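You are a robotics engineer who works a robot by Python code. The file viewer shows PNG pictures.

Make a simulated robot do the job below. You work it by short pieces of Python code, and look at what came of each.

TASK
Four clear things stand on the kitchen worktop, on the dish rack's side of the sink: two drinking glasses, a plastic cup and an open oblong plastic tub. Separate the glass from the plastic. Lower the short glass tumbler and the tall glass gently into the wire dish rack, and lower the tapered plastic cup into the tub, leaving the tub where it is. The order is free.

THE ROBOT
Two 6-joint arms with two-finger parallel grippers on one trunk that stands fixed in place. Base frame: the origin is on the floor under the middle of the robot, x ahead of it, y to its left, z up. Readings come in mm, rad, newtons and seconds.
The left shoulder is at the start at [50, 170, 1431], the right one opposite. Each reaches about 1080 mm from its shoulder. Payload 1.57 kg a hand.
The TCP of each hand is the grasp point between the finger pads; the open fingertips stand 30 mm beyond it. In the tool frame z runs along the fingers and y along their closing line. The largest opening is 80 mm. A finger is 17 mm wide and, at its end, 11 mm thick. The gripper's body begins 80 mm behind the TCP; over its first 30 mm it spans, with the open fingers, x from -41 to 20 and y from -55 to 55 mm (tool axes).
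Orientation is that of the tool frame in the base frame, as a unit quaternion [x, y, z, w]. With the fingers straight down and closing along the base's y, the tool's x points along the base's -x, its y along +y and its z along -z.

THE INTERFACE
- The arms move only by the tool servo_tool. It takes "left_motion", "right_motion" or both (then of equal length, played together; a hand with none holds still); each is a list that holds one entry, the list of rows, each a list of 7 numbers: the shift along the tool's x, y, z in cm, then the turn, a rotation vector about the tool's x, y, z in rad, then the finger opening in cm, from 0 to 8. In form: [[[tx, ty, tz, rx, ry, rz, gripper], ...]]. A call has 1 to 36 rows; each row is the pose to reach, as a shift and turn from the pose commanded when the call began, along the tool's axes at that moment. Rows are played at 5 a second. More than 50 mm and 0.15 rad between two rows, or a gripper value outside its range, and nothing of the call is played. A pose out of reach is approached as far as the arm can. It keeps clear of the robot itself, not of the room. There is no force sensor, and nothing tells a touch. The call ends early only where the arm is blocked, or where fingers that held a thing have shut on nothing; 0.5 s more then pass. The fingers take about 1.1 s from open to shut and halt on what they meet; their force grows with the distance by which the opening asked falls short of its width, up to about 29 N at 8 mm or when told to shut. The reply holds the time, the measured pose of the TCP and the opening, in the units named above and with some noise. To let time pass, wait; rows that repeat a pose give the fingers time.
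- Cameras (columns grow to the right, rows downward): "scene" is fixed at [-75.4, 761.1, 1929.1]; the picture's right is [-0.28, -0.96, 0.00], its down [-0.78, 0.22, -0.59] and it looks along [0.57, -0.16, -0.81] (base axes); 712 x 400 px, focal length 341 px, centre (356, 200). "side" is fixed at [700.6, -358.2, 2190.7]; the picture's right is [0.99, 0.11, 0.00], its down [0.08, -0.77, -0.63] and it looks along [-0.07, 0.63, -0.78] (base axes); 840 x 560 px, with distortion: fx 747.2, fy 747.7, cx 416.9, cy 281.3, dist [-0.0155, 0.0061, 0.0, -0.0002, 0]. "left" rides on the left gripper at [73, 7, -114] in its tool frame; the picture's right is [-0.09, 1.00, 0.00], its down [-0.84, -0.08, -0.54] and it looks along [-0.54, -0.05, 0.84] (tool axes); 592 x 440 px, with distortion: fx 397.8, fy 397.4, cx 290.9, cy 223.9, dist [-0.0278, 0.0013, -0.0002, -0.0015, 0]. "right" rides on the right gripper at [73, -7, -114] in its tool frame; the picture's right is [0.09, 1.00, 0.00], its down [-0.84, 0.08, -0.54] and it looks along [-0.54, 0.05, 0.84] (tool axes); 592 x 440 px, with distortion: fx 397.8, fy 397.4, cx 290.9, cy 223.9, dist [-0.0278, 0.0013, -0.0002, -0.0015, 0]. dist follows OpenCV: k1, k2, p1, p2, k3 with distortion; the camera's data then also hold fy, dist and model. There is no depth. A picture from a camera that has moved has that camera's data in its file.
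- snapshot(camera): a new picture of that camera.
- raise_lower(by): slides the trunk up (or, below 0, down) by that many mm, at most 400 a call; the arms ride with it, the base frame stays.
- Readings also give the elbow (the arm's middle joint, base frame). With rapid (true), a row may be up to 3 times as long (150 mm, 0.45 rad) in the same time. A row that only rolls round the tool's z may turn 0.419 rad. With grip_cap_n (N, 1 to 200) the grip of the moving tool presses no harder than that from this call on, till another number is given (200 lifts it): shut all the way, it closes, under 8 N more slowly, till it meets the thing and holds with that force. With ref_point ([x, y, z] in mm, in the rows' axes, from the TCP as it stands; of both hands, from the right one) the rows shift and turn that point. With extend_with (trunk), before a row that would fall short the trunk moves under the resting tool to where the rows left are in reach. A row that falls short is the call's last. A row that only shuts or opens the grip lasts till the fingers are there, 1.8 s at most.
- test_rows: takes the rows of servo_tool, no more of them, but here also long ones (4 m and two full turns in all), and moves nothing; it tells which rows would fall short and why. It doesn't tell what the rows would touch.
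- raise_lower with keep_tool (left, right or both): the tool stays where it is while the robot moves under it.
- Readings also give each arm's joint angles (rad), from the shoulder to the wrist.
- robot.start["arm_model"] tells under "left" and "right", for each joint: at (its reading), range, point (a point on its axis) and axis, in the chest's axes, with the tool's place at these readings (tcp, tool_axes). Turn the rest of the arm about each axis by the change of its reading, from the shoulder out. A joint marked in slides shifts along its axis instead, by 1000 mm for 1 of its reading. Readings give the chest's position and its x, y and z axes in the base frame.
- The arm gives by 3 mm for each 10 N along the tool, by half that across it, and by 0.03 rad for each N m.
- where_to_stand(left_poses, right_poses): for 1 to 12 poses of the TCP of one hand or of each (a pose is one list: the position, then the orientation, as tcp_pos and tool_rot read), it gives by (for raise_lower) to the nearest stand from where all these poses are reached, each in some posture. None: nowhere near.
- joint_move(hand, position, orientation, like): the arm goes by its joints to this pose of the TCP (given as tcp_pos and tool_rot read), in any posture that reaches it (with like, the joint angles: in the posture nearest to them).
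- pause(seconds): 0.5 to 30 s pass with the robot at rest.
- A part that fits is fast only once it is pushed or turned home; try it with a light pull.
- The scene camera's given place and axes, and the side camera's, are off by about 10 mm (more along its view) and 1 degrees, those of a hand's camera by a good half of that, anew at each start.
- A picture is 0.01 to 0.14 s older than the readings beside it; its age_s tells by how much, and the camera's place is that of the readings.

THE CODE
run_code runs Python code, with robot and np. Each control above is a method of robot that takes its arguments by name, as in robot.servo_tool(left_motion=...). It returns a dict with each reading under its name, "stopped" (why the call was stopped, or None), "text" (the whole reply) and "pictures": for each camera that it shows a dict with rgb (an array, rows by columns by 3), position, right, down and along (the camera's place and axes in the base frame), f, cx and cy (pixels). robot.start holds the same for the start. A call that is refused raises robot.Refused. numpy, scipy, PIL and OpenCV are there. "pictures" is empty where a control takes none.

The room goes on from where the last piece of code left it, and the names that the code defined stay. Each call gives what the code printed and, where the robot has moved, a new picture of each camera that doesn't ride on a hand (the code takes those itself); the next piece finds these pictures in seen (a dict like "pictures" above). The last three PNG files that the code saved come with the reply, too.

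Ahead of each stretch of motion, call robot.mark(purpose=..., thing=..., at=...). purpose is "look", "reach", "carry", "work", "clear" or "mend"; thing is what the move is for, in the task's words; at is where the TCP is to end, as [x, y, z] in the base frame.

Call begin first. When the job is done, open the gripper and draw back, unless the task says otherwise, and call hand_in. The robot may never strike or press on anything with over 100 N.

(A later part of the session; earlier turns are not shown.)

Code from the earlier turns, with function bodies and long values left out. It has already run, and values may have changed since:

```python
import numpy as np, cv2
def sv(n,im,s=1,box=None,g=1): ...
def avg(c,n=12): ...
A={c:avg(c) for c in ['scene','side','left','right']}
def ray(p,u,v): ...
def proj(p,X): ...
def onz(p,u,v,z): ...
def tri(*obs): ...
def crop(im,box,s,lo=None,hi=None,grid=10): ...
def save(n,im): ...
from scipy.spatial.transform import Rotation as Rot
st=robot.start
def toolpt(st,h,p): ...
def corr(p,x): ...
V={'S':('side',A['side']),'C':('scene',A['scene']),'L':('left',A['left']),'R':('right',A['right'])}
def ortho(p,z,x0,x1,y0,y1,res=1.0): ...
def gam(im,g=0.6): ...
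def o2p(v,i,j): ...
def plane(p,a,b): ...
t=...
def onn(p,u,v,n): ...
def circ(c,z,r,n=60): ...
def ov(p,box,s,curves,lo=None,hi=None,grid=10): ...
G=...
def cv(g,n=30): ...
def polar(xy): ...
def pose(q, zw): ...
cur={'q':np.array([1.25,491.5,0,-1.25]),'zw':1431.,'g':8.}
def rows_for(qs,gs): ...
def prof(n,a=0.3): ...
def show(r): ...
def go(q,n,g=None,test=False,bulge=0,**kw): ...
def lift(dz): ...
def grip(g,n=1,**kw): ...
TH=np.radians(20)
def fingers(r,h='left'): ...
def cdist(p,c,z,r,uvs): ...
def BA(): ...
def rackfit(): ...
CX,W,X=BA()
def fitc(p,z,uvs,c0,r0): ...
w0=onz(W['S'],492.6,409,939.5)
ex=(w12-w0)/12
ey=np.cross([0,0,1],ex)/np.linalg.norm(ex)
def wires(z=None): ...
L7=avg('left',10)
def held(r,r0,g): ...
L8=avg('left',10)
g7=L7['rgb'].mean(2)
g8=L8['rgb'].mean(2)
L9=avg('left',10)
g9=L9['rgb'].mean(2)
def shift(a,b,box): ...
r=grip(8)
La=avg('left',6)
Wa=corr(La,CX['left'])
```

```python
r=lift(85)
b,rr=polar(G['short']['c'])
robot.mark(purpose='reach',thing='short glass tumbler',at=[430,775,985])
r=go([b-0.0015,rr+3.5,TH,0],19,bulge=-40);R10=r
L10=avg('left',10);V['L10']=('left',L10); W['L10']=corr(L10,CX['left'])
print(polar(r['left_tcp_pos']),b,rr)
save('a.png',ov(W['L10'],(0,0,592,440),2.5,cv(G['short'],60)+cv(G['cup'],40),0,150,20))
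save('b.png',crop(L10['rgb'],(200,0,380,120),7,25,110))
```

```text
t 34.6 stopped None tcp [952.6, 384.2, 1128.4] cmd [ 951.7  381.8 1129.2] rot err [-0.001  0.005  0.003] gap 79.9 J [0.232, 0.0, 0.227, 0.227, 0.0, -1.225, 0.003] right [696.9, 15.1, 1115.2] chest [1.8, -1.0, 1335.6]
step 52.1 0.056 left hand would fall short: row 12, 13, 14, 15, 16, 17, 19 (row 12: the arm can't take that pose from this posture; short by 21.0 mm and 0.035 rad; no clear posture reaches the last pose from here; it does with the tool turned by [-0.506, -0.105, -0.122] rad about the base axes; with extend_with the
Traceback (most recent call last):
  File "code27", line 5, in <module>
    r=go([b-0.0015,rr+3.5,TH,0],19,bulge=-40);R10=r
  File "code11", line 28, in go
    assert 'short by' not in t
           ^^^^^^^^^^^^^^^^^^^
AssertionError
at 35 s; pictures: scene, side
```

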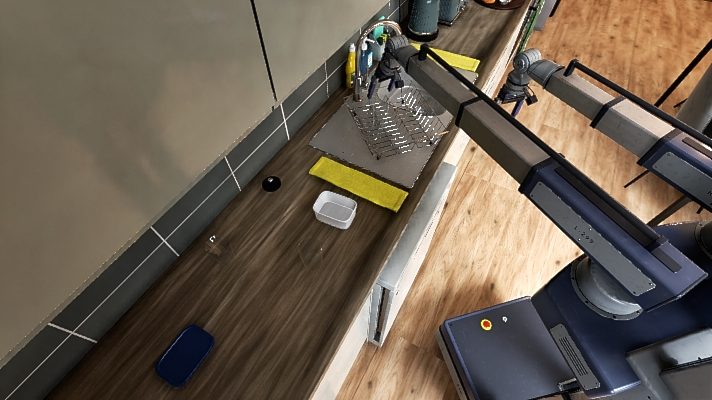

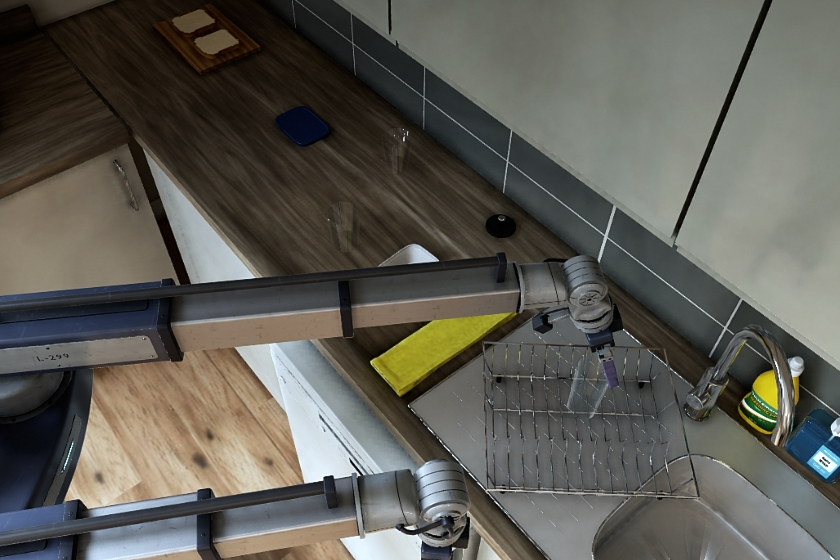

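```python
def feas(q,dz):
    p0,R0=pose(cur['q'],cur['zw']);p,R=pose(q,cur['zw']+dz)
    row=[float(x) for x in [*(R0.inv().apply(p-p0)/10),*(R0.inv()*R).as_rotvec(),cur['g']]]
    return robot.test_rows(left_motion=[[row]])['text']
qt=np.array([b-0.0015,rr+3.5,TH,0])
for nm,q in(('here',cur['q']),('in',cur['q']+[0,-300,0,0]),('tgt',qt)):
    print(nm,[(dz,'ok' if 'short by' not in (t:=feas(q,dz)) else t.split('short by ')[1][:22]) for dz in np.arange(-6,6.1,1).tolist()])
```

```text
here [(-6.0, '6.0 mm and 0.0 rad; no'), (-5.0, '5.0 mm and 0.0 rad; no'), (-4.0, '4.0 mm and 0.0 rad; no'), (-3.0, 'ok'), (-2.0, 'ok'), (-1.0, 'ok'), (0.0, 'ok'), (1.0, 'ok'), (2.0, 'ok'), (3.0, '3.0 mm and 0.0 rad; no'), (4.0, '4.0 mm and 0.0 rad; no'), (5.0, '5.0 mm and 0.0 rad; no'), (6.0, '6.0 mm and 0.0 rad; no')]
in [(-6.0, '151.0 mm and 0.0 rad; '), (-5.0, '130.0 mm and 0.0 rad; '), (-4.0, '108.0 mm and 0.0 rad; '), (-3.0, '63.0 mm and 0.0 rad; n'), (-2.0, 'ok'), (-1.0, 'ok'), (0.0, 'ok'), (1.0, 'ok'), (2.0, 'ok'), (3.0, '31.0 mm and 0.0 rad; n'), (4.0, '140.0 mm and 0.0 rad; '), (5.0, '173.0 mm and 0.0 rad; '), (6.0, '225.0 mm and 0.0 rad; ')]
tgt [(-6.0, '432.0 mm and 0.524 rad'), (-5.0, '256.0 mm and 0.314 rad'), (-4.0, 'ok'), (-3.0, 'ok'), (-2.0, 'ok'), (-1.0, 'ok'), (0.0, '34.0 mm and 0.035 rad;'), (1.0, '82.0 mm and 0.087 rad;'), (2.0, '128.0 mm and 0.14 rad;'), (3.0, '210.0 mm and 0.262 rad'), (4.0, '302.0 mm and 0.367 rad'), (5.0, '325.0 mm and 0.384 rad'), (6.0, '349.0 mm and 0.419 rad')]
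at 35 s; pictures: scene, side
```

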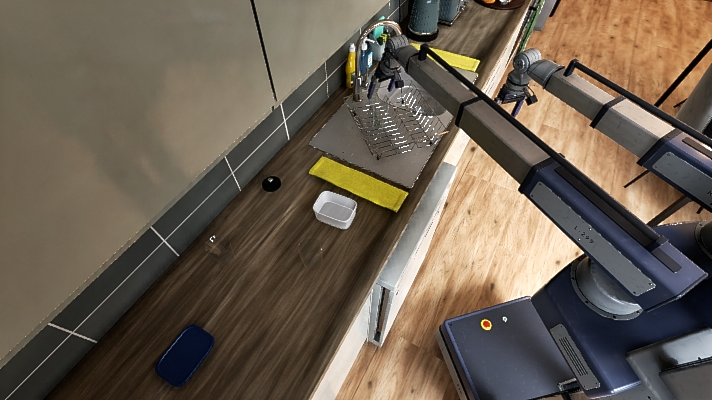

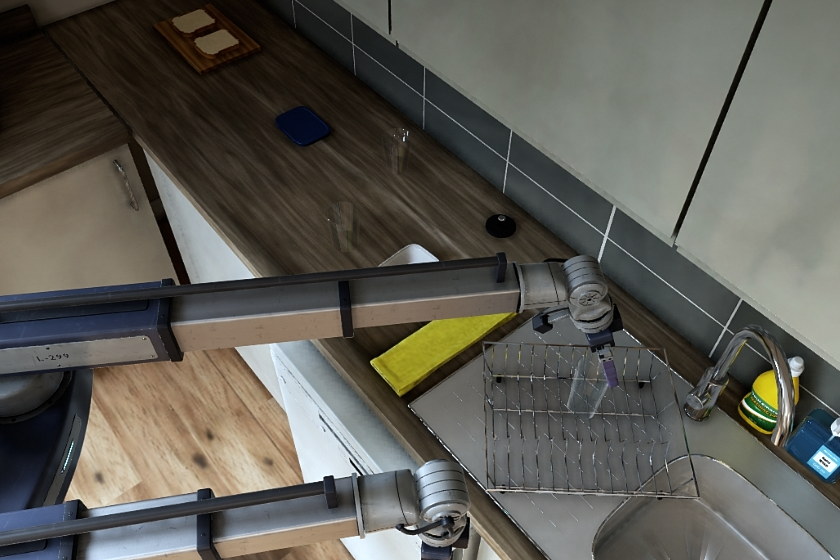

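```python
def go(q,n,g=None,test=False,bulge=0,qs=None,**kw):
    q=np.array(q,float);s=prof(n);g=cur['g'] if g is None else g
    ok=[dz for dz in np.arange(-8,8.1,.5) if 'short by' not in feas(q,dz)]
    dz=float(np.mean(ok))
    if qs is None: qs=[cur['q']+(q-cur['q'])*x+np.array([0,bulge*4*x*(1-x),0,0]) for x in s]
    p0,R0=pose(cur['q'],cur['zw']);rows=[]
    for qq,x in zip(qs,s):
        p,R=pose(qq,cur['zw']+dz*x); rows.append([float(v) for v in [*(R0.inv().apply(p-p0)/10),*(R0.inv()*R).as_rotvec(),cur['g']+(g-cur['g'])*x]])
    ps=[pose(x,0) for x in [cur['q']]+list(qs)]
    ms=max(np.linalg.norm(a[0]-b[0]) for a,b in zip(ps,ps[1:]));mr=max((a[1].inv()*b[1]).magnitude() for a,b in zip(ps,ps[1:]))
    t=robot.test_rows(left_motion=[rows])['text']; print('dz',dz,'step',round(ms,1),round(mr,3),t[:300])
    if test: return
    assert 'short by' not in t and ms<50
    r=robot.servo_tool(left_motion=[rows],**kw); cur['q']=q;cur['g']=g; show(r); return r
robot.mark(purpose='reach',thing='short glass tumbler',at=[430,775,985])
r=go(qt,21,bulge=-40);R10=r
L10=avg('left',10);V['L10']=('left',L10); W['L10']=corr(L10,CX['left'])
print(polar(r['left_tcp_pos']),b,rr)
save('a.png',ov(W['L10'],(0,0,592,440),2.5,cv(G['short'],60)+cv(G['cup'],40),0,150,20))
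save('b.png',crop(L10['rgb'],(200,0,380,120),7,25,110))
```

```text
dz -2.5 step 46.8 0.05 every row is in reach
t 39.2 stopped None tcp [430.4, 775.3, 1126.9] cmd [ 431.   775.  1129.2] rot err [-0.003  0.001  0.   ] gap 79.9 J [1.011, 0.0, 0.119, 0.119, 0.0, -1.223, -0.002] right [696.6, 15.6, 1114.5] chest [0.9, 1.8, 1335.1]
(np.float64(1.0097208881683566), np.float64(714.9071618049437)) 1.0103197229149796 711.4506307538142
at 39 s; pictures: scene, side, a.png, b.png
```

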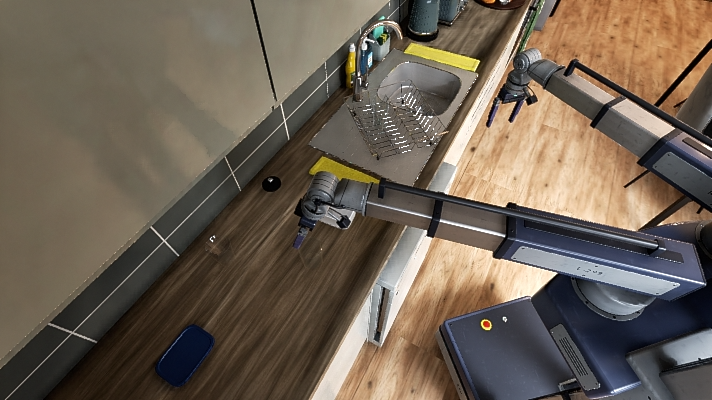

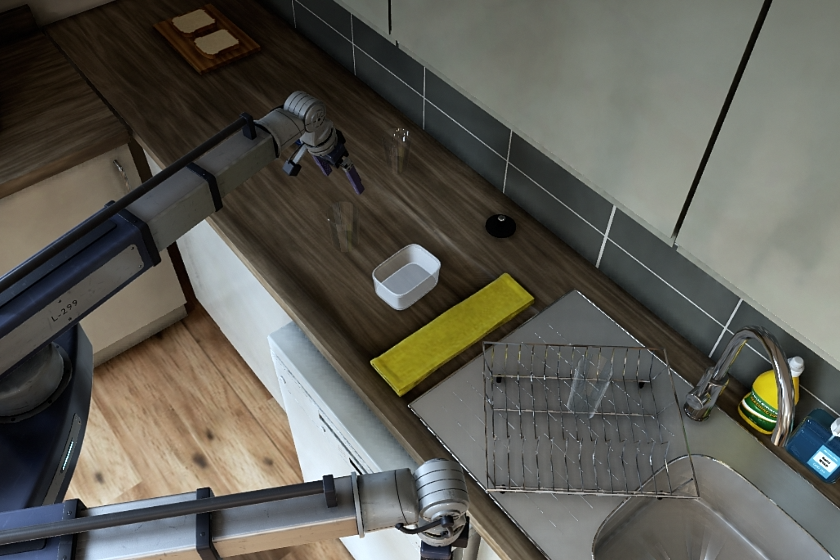

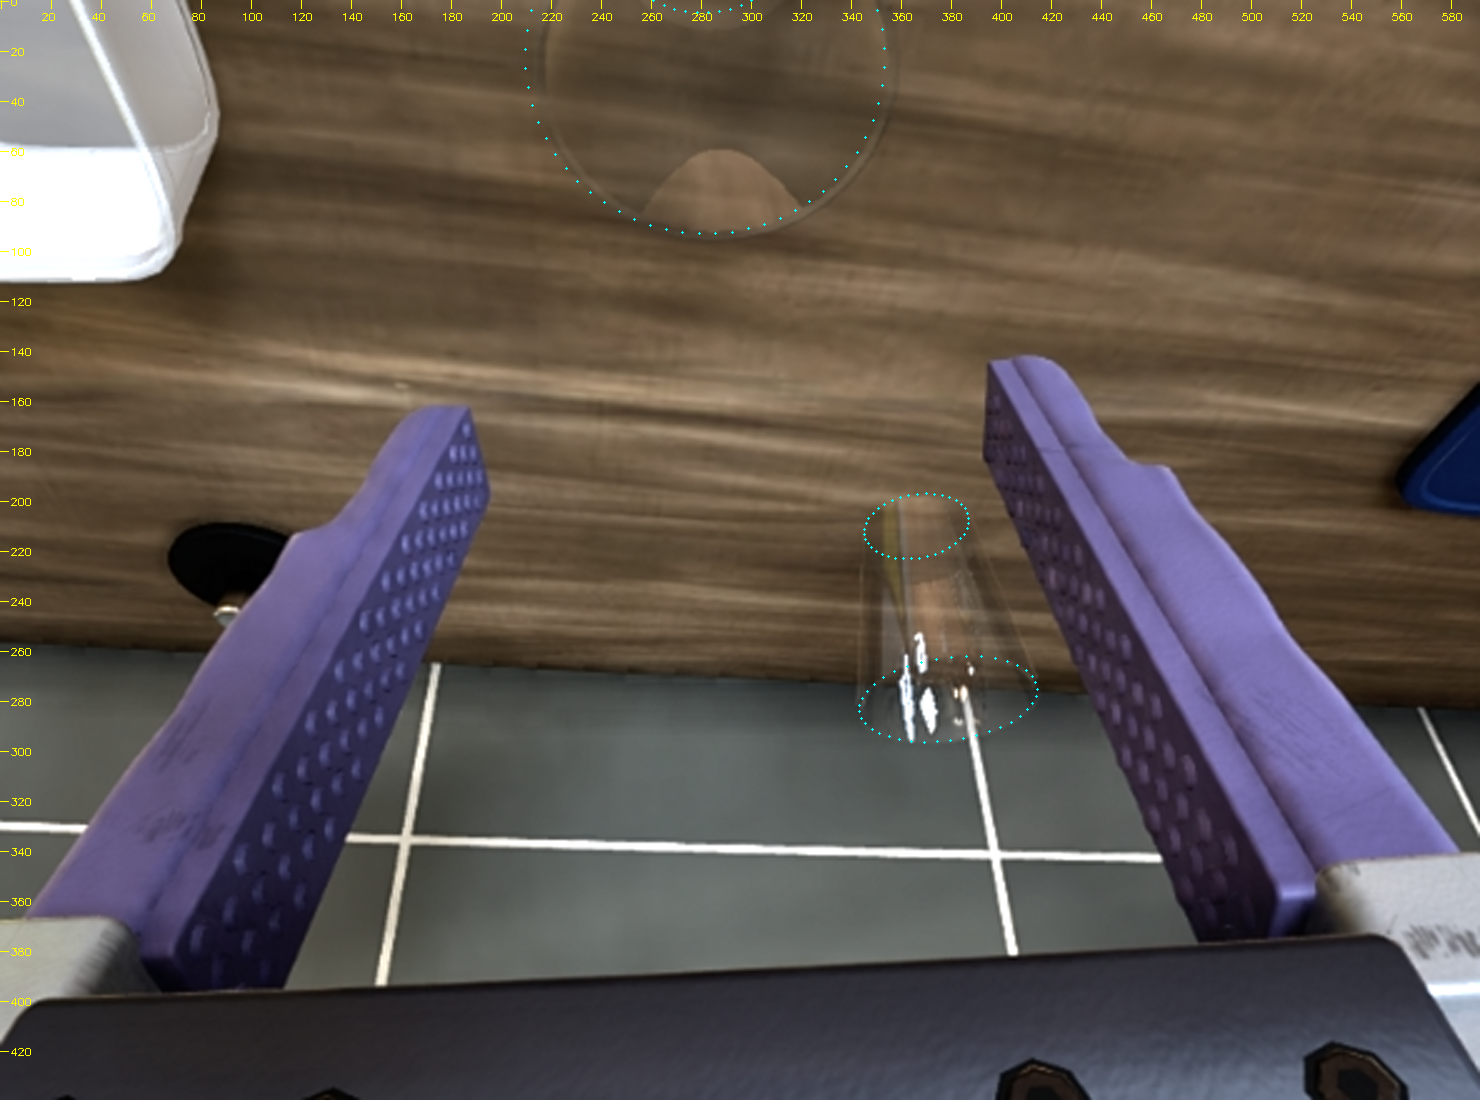

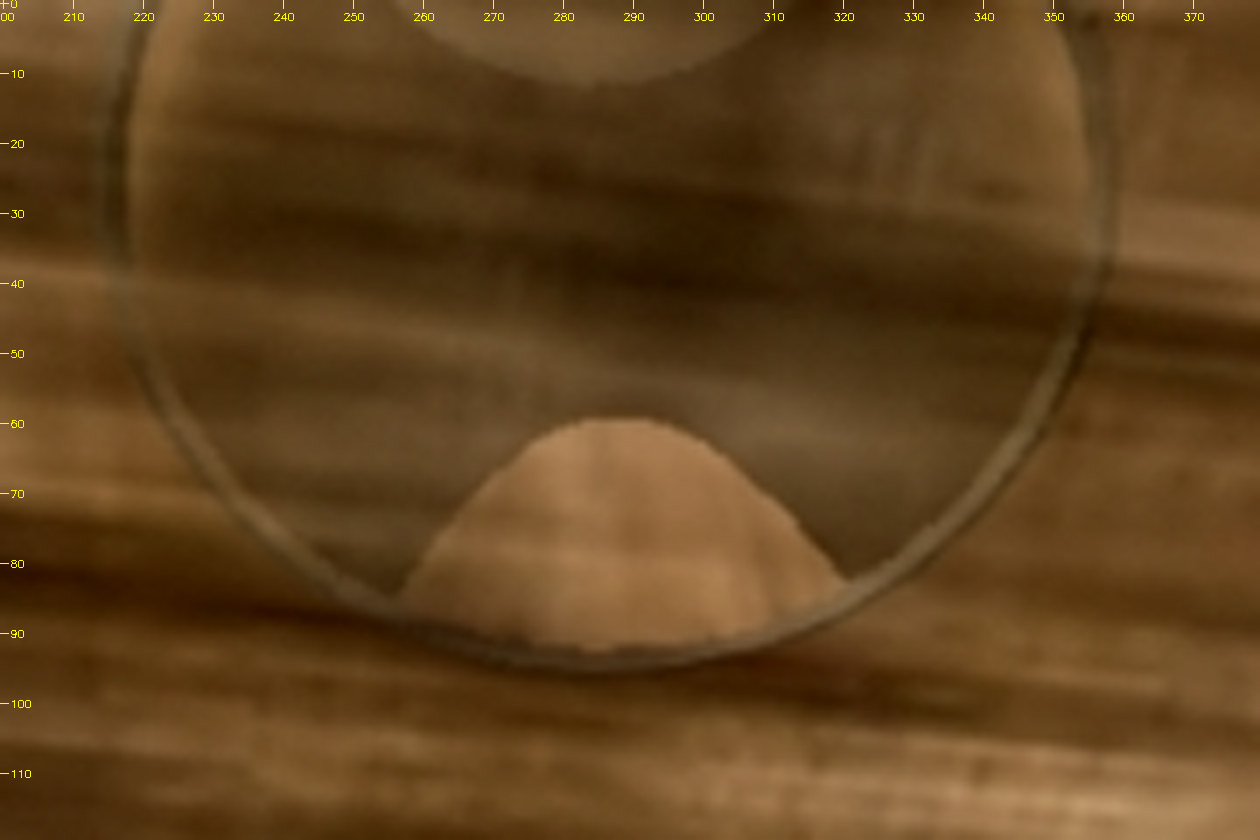

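```python
def avg(c,n=12):
    ps=[robot.snapshot(camera=c)['pictures'][c] for i in range(n)]
    p=dict(ps[-1]); p['rgb']=np.mean([q['rgb'].astype(float) for q in ps],0)
    for k in('position','right','down','along'): p[k]=np.mean([q[k] for q in ps],0)
    p['sd']=np.std([q['position'] for q in ps],0),np.std([q['along'] for q in ps],0); return p
L10=avg('left',20);print(L10['sd']);V['L10']=('left',L10); W['L10']=corr(L10,CX['left'])
rim=[(213.3,24),(359,27),(285,95.3),(240,81),(330,81),(222,60),(349.5,60)]
c,e=fitc(W['L10'],G['short']['z1'],rim,G['short']['c'],35);print(c,e)
def camtcp(p):
    Rc=np.array([p['right'],p['down'],p['along']]).T
    Rc0=np.array([A['left'][k] for k in('right','down','along')]).T
    return p['position']+Rc@Rc0.T@(np.array(st['left_tcp_pos'])-A['left']['position'])
t=camtcp(L10);print(t,r['left_tcp_pos'])
bb,r2=polar(c[:2]);bt,rt=polar(t);print('lateral',(bb-bt)*r2,'radial',rt-r2)
print(Rot.from_quat(r['left_tool_rot']).inv().apply(L10['position']-r['left_tcp_pos']), Rot.from_quat(st['left_tool_rot']).inv().apply(A['left']['position']-st['left_tcp_pos']))
```

```text
(array([0.00000000e+00, 2.27373675e-13, 2.27373675e-13]), array([1.11022302e-16, 2.22044605e-16, 2.22044605e-16]))
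[427.2 774.8  36.4] 0.7
[ 429.11547242  776.09747248 1127.71782302] [430.4, 775.3, 1126.9]
lateral 0.9358943214473239 radial 2.11517662432459
[  72.67453303    7.99282605 -114.27395583] [  72.78688163    6.51837376 -113.61311837]
at 39 s; pictures: none, as the robot has not moved
```

```python
G['short']['c']=np.array([427.8,773.8])
r=lift(-139)
assert not r['stopped']
L11=corr(avg('left',5),CX['left'])
r=grip(0);R12=r;ZG=cur['zw']
L12=corr(avg('left',6),CX['left'])
save('a.png',np.hstack([ov(L11,(130,0,450,400),2.6,cv(G['short'],80),0,130,20),ov(L12,(130,0,450,400),2.6,cv(G['short'],80),0,130,20)]))
```

```text
t 41.3 stopped None tcp [428.9, 775.1, 987.9] cmd [431.  775.  990.2] rot err [-0.001  0.002  0.   ] gap 79.9 J [1.009, 0.0, 0.119, 0.119, -0.002, -1.223, 0.0] right [697.2, 14.6, 975.7] chest [0.2, 1.6, 1195.5]
t 42.5 stopped None tcp [428.8, 775.2, 987.8] cmd [431.  775.  990.2] rot err [-0.003  0.001 -0.001] gap 69.9 J [1.011, 0.0, 0.119, 0.119, 0.0, -1.223, -0.002] right [697.2, 14.7, 975.6] chest [0.2, 1.6, 1195.4]
at 43 s; pictures: scene, side, a.png
```

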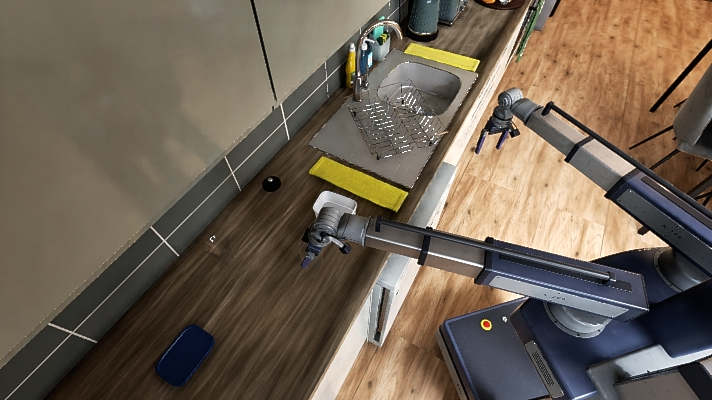

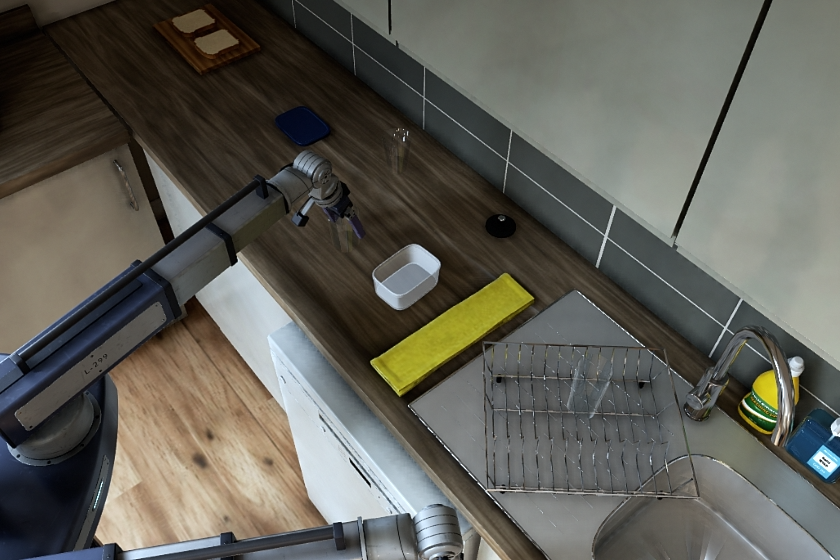

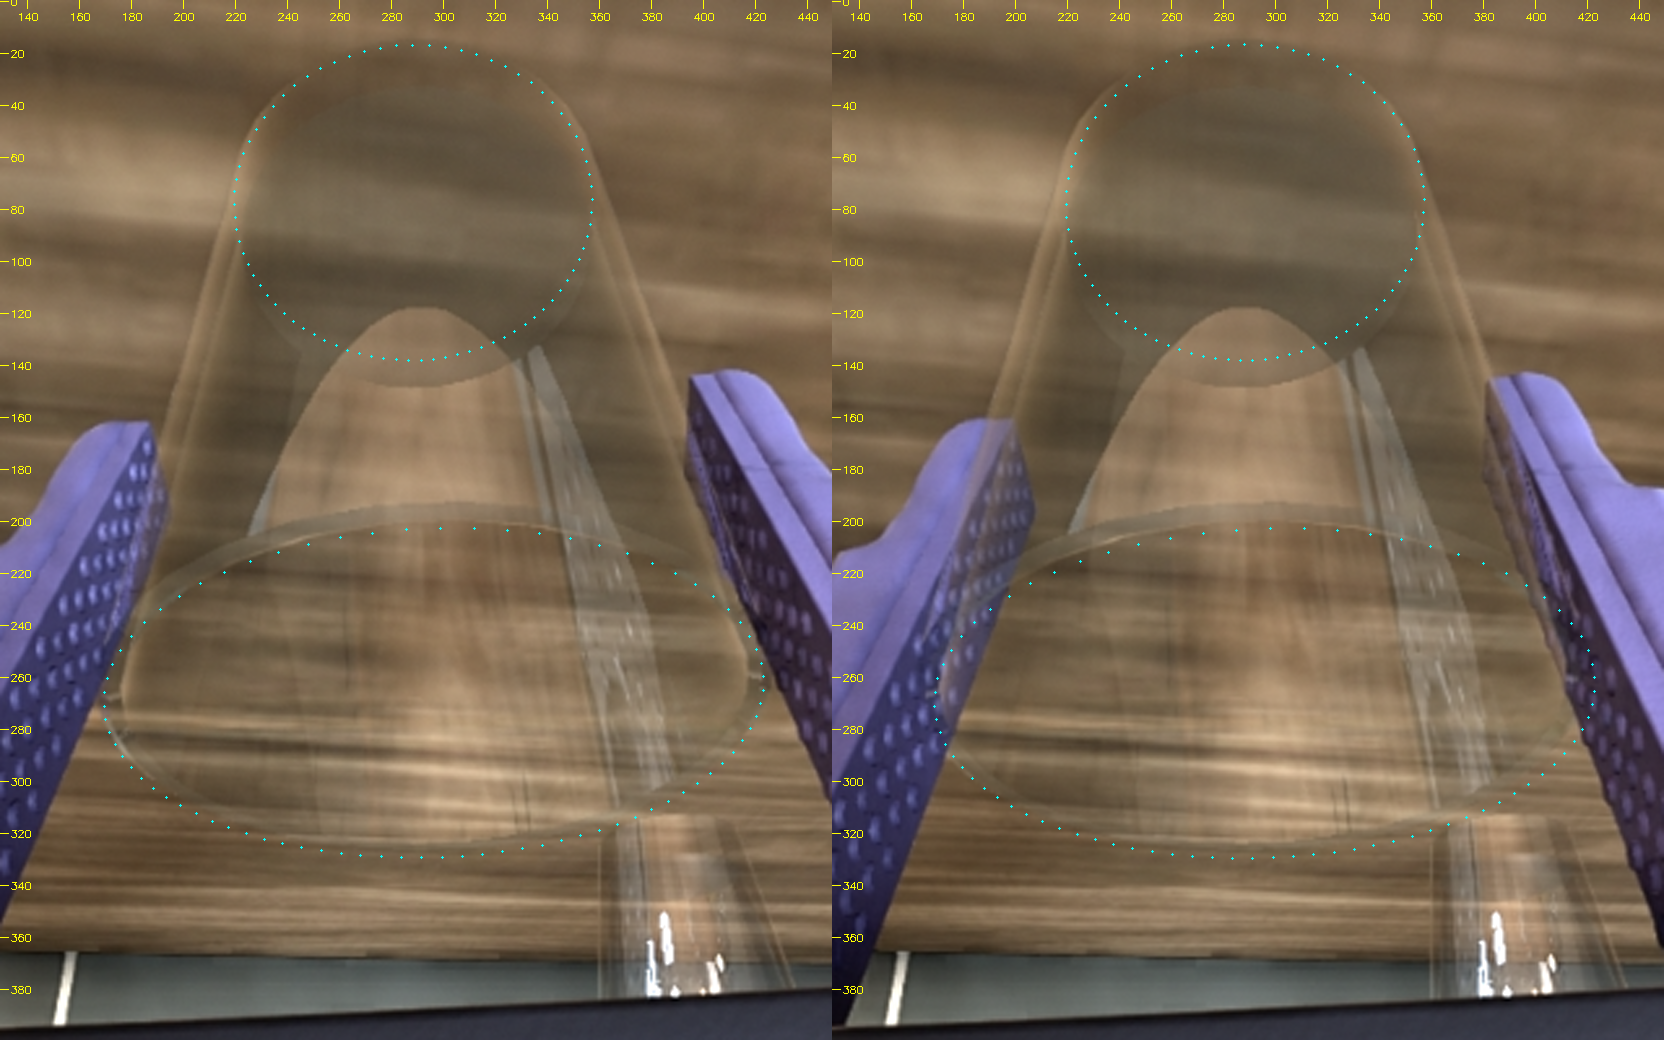

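```python
Ps=w0+2.5*ex+8*ey;print(Ps)
robot.mark(purpose='carry',thing='short glass tumbler',at=[float(Ps[0])+2,float(Ps[1]),1013])
r=lift(120)
L13=avg('left',5)
save('a.png',np.hstack([ov(L12,(130,0,450,400),2.2,cv(G['short'],80),0,130,20),ov(dict(L12,rgb=L13['rgb']),(130,0,450,400),2.2,cv(G['short'],80),0,130,20)]))
```

```text
[844.90740347 374.20255241 939.5       ]
t 44.5 stopped None tcp [431.0, 775.1, 1108.8] cmd [ 431.   775.  1110.2] rot err [-0.003  0.001 -0.001] gap 69.9 J [1.009, 0.0, 0.119, 0.119, 0.0, -1.223, 0.0] right [698.9, 16.3, 1095.1] chest [0.1, 2.4, 1316.2]
at 45 s; pictures: scene, side, a.png
```

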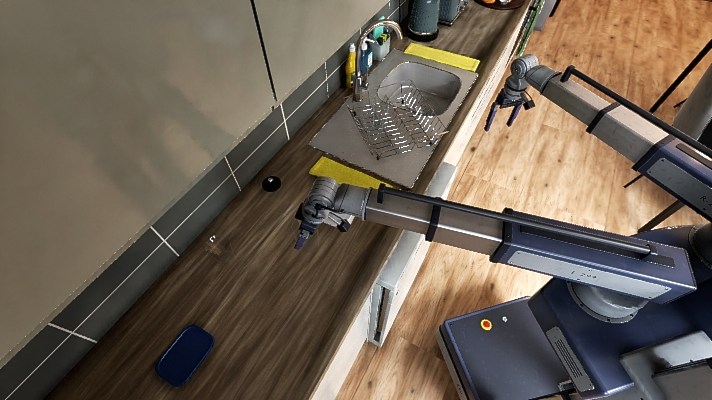

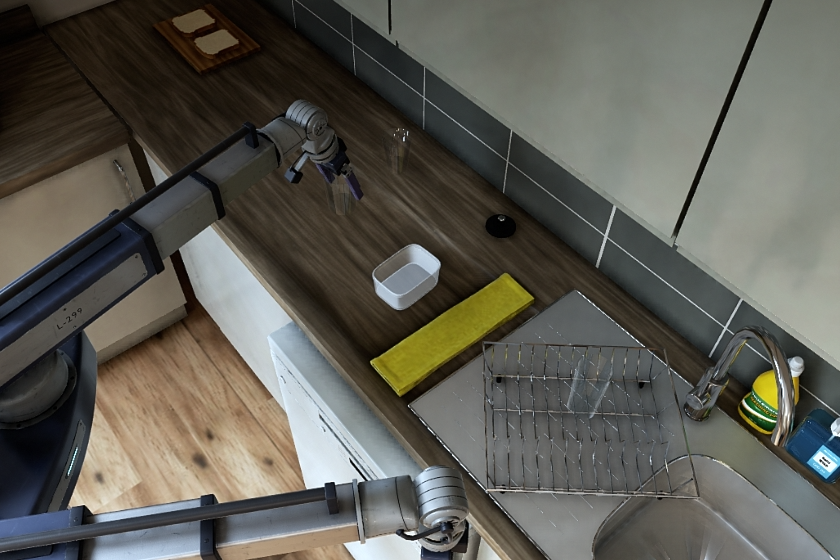

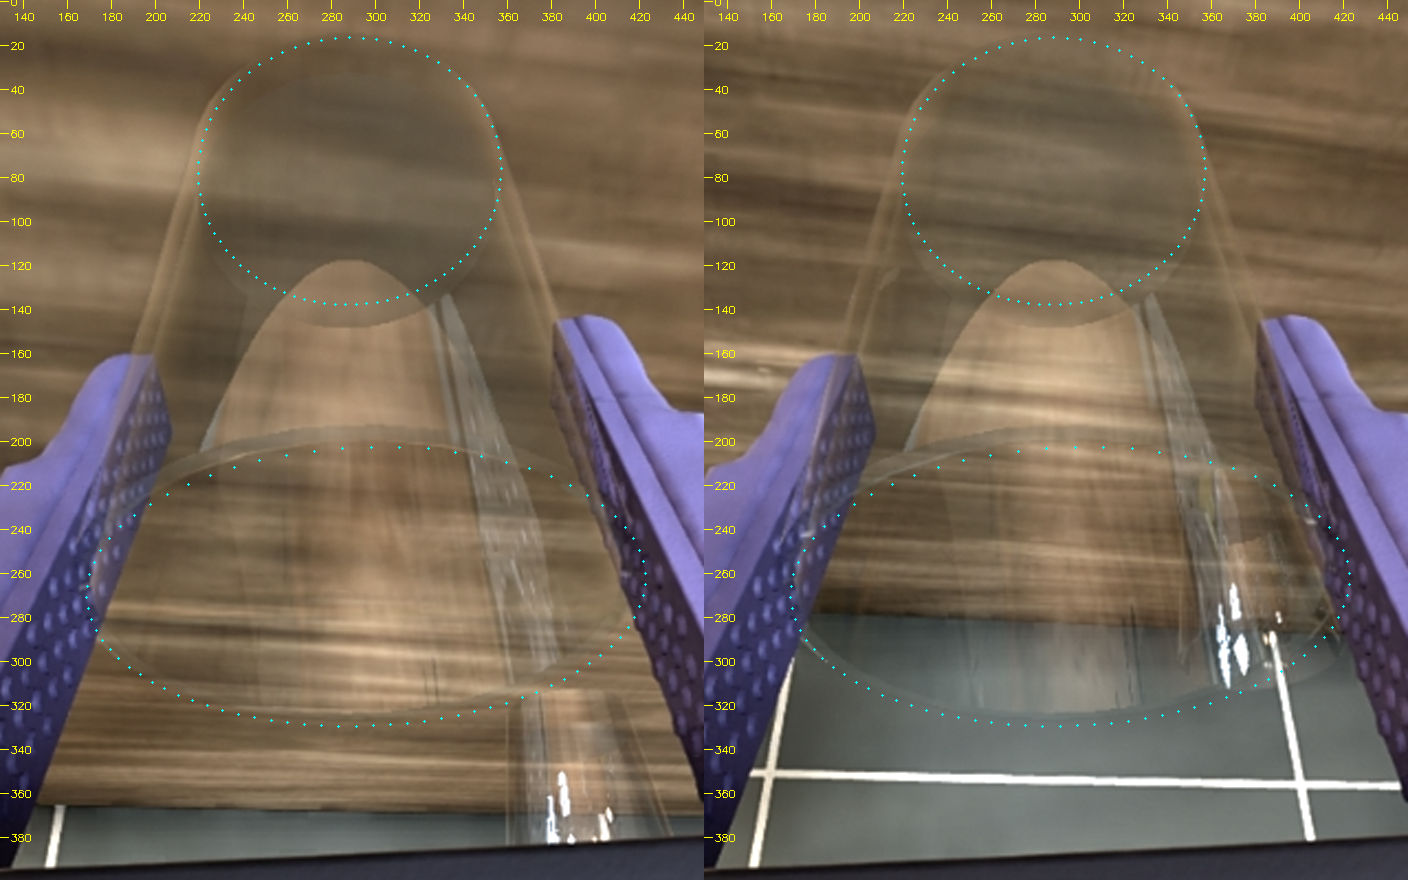

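```python
b,rr=polar(Ps)
r=go([b,rr+1.5,TH,0],20,bulge=-20)
assert not r['stopped'] and r['left_finger_gap']>68
assert np.linalg.norm(np.array(r['left_tcp_pos'][:2])-Ps[:2])<8
r=lift(-83)
L14=avg('left',8);W14=corr(L14,CX['left'])
hh=held(r,R12,G['short']);print([h[:-1].mean(0).round(1) for h in hh])
save('a.png',ov(W14,(0,0,592,440),2.5,wires(942)+hh,0,200,20))
save('b.png',ov(corr(avg('side',4),CX['side']),(480,330,630,450),7,hh,0,200,10))
```

```text
dz 1.25 step 41.4 0.052 every row is in reach
t 49.2 stopped None tcp [846.0, 374.0, 1106.9] cmd [ 846.4  374.6 1110.2] rot err [-0.002  0.006  0.001] gap 69.9 J [0.251, 0.0, 0.173, 0.173, -0.002, -1.225, 0.002] right [697.9, 15.3, 1094.9] chest [0.6, 1.4, 1315.5]
t 50.7 stopped None tcp [845.3, 376.0, 1024.8] cmd [ 846.4  374.6 1027.2] rot err [-0.     0.004  0.001] gap 69.9 J [0.251, 0.0, 0.173, 0.173, -0.002, -1.225, 0.002] right [697.4, 14.4, 1012.7] chest [1.5, 1.5, 1232.3]
[array([843.5, 375.7, 955.4]), array([ 843.7,  375.6, 1051.7])]
at 51 s; pictures: scene, side, a.png, b.png
```

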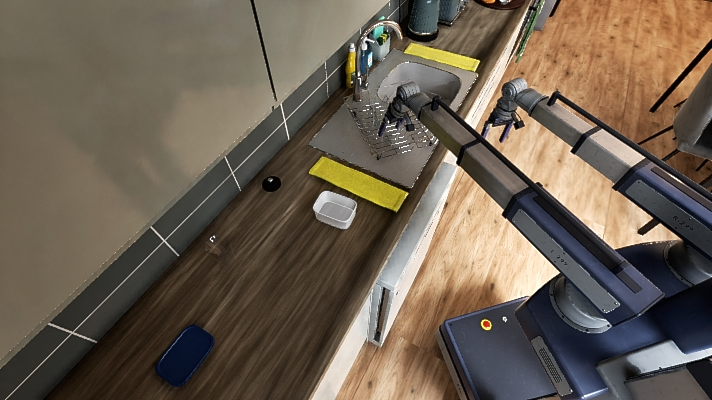

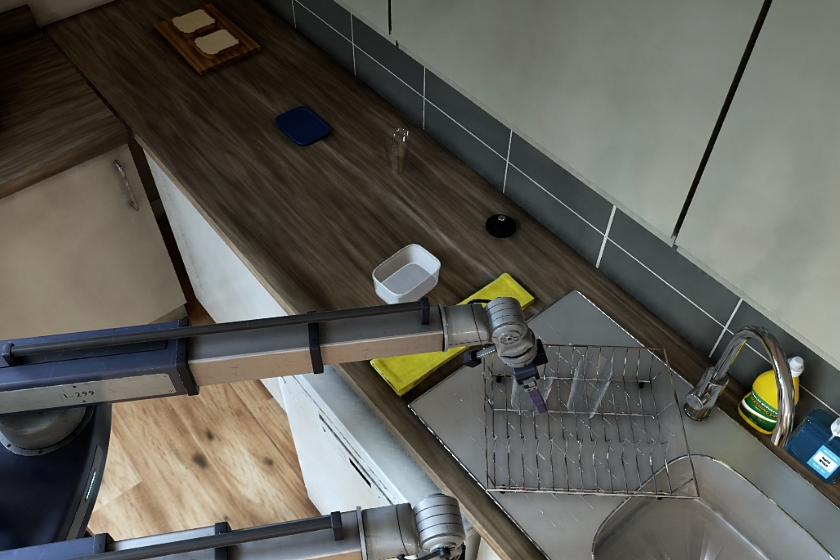

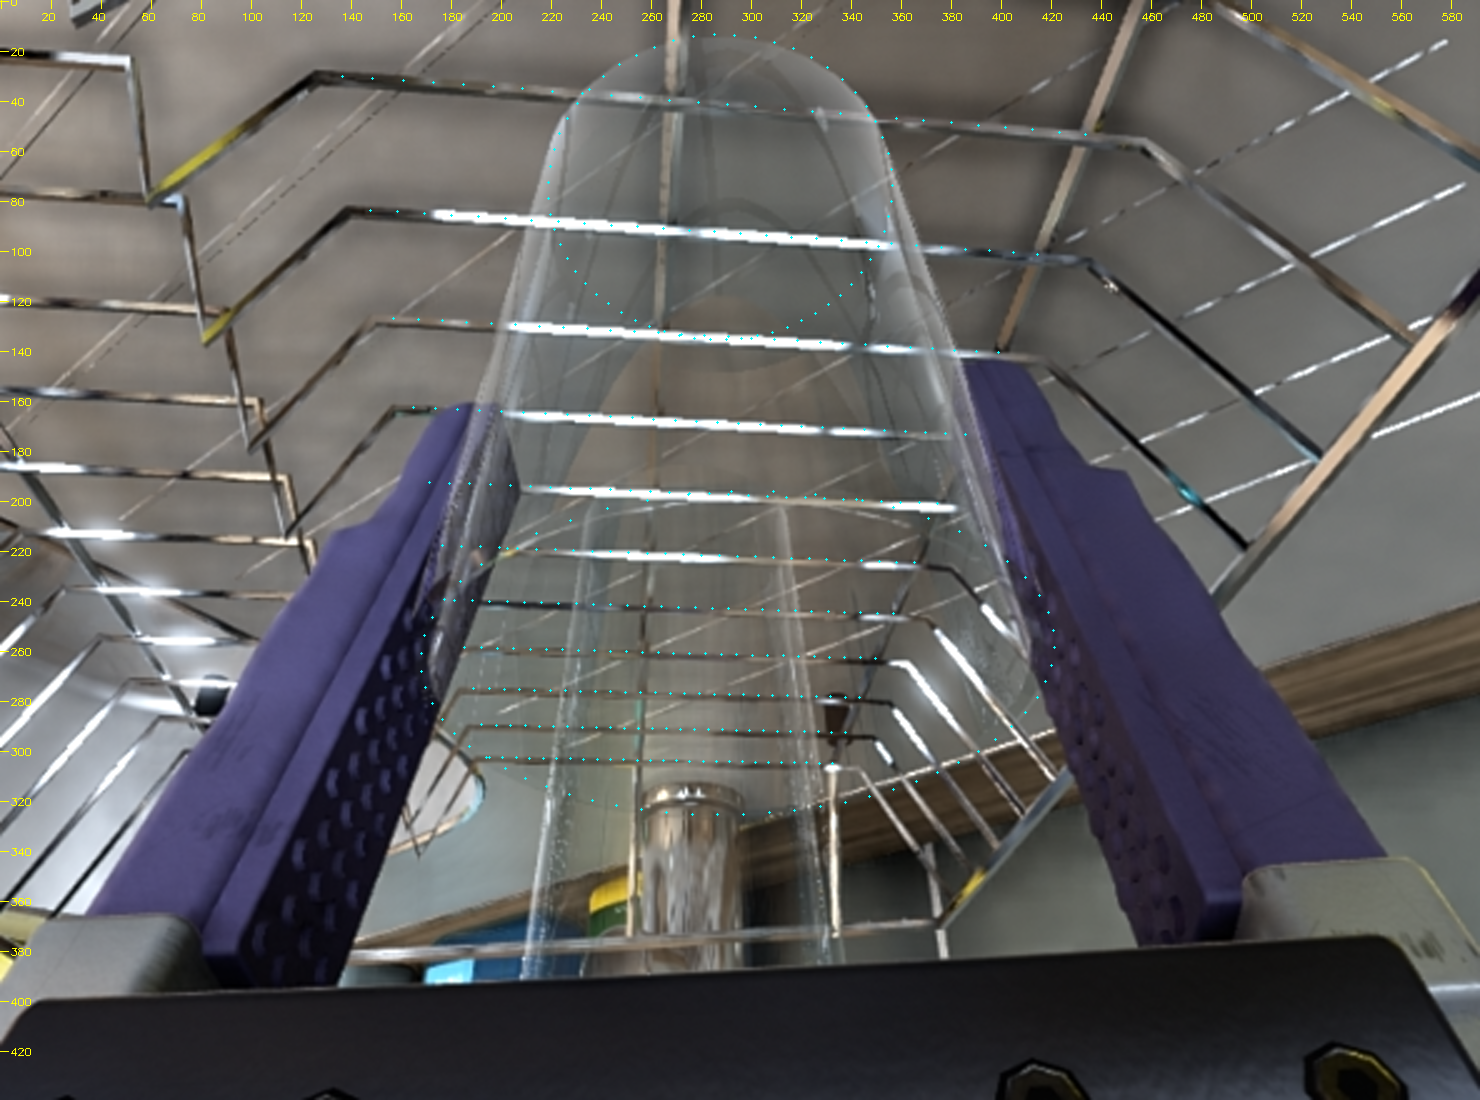

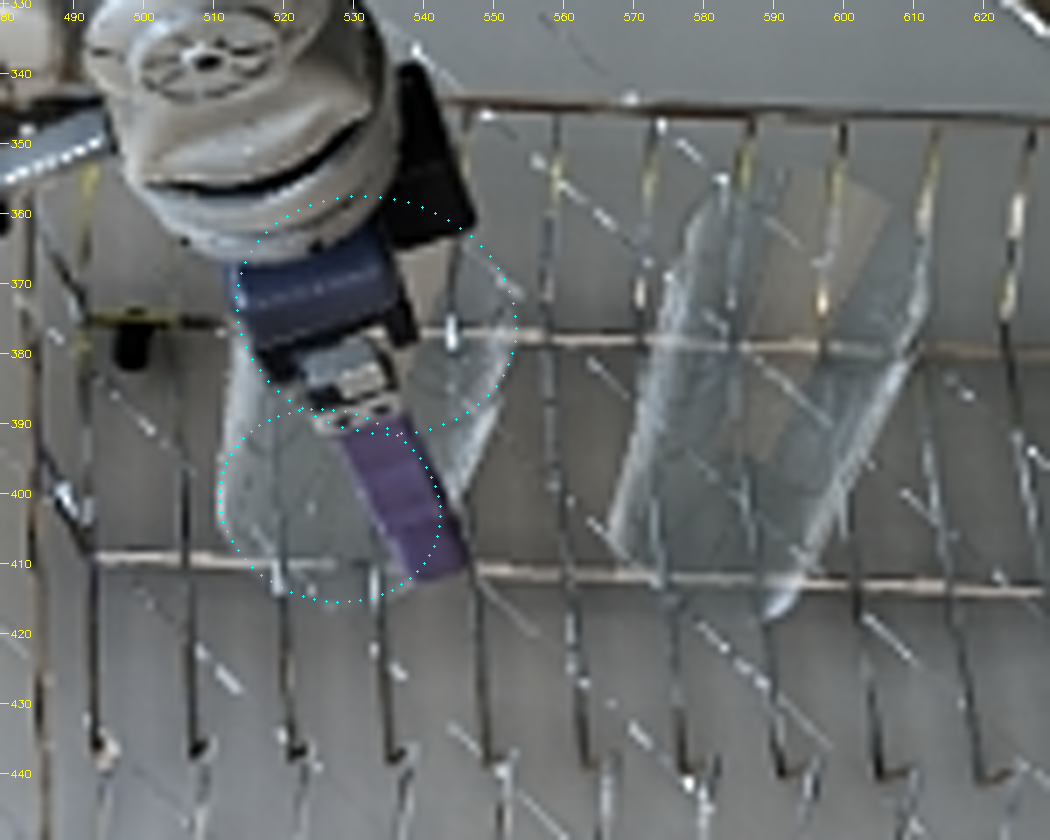

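```python
r=lift(-12)
robot.mark(purpose='clear',thing='short glass tumbler',at=[846,375,1098])
r=grip(8)
L15=corr(avg('left',6),CX['left'])
G['shortR']=dict(G['short'],c=np.array([843.6,375.5]),z0=944,z1=1040)
save('a.png',ov(L15,(0,0,592,440),2.,cv(G['shortR'],60),0,200,20))
print('tub rim',tri((W['S'],405.7,269),(W['C'],334.5,206.2)),'floor',tri((W['S'],405.8,285.6),(W['C'],335.5,214.8)))
def rrect(c,z,ang,a,b_,rad,n=120):
    out=[]
    for i,(sx,sy) in enumerate([(1,1),(-1,1),(-1,-1),(1,-1)]):
        t=np.linspace(0,np.pi/2,10)+i*np.pi/2; out+=list(np.c_[sx*(a-rad)+rad*np.cos(t),sy*(b_-rad)+rad*np.sin(t)])
    out=np.array(out+[out[0]]);s=np.r_[0,np.cumsum(np.linalg.norm(np.diff(out,axis=0),axis=1))];u=np.linspace(0,s[-1],n)
    o=np.c_[np.interp(u,s,out[:,0]),np.interp(u,s,out[:,1]),np.zeros(n)]
    return Rot.from_euler('z',ang).apply(o)+[c[0],c[1],z]
tub=[rrect((580.7,661.5),972.5,np.radians(50),68,49,22)]
save('b.png',np.hstack([ov(W['S'],(360,230,450,320),7,tub,0,255),ov(W['C'],(300,175,370,245),9,tub,0,255)]))
save('c.png',np.hstack([ov(W['L'],(270,280,400,400),6,tub,0,255),ov(W['L10'],(0,0,120,120),6,tub,0,255)]))
```

```text
t 51.6 stopped None tcp [846.4, 375.0, 1013.8] cmd [ 846.4  374.6 1015.2] rot err [-0.     0.004  0.001] gap 69.9 J [0.251, 0.0, 0.173, 0.173, 0.0, -1.225, 0.002] right [698.4, 15.6, 1000.1] chest [0.1, 0.8, 1221.2]
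t 52.4 stopped None tcp [846.1, 374.7, 1012.8] cmd [ 846.4  374.6 1015.2] rot err [-0.001  0.006  0.003] gap 80.2 J [0.251, 0.0, 0.175, 0.175, 0.0, -1.227, 0.002] right [698.2, 15.3, 1000.1] chest [-0.0, 0.7, 1221.2]
tub rim (array([581. , 661.5, 973. ]), [0.1, 0.1]) floor (array([581.3, 660.7, 918. ]), [0.1, 0.1])
at 52 s; pictures: scene, side, a.png, b.png, c.png
```

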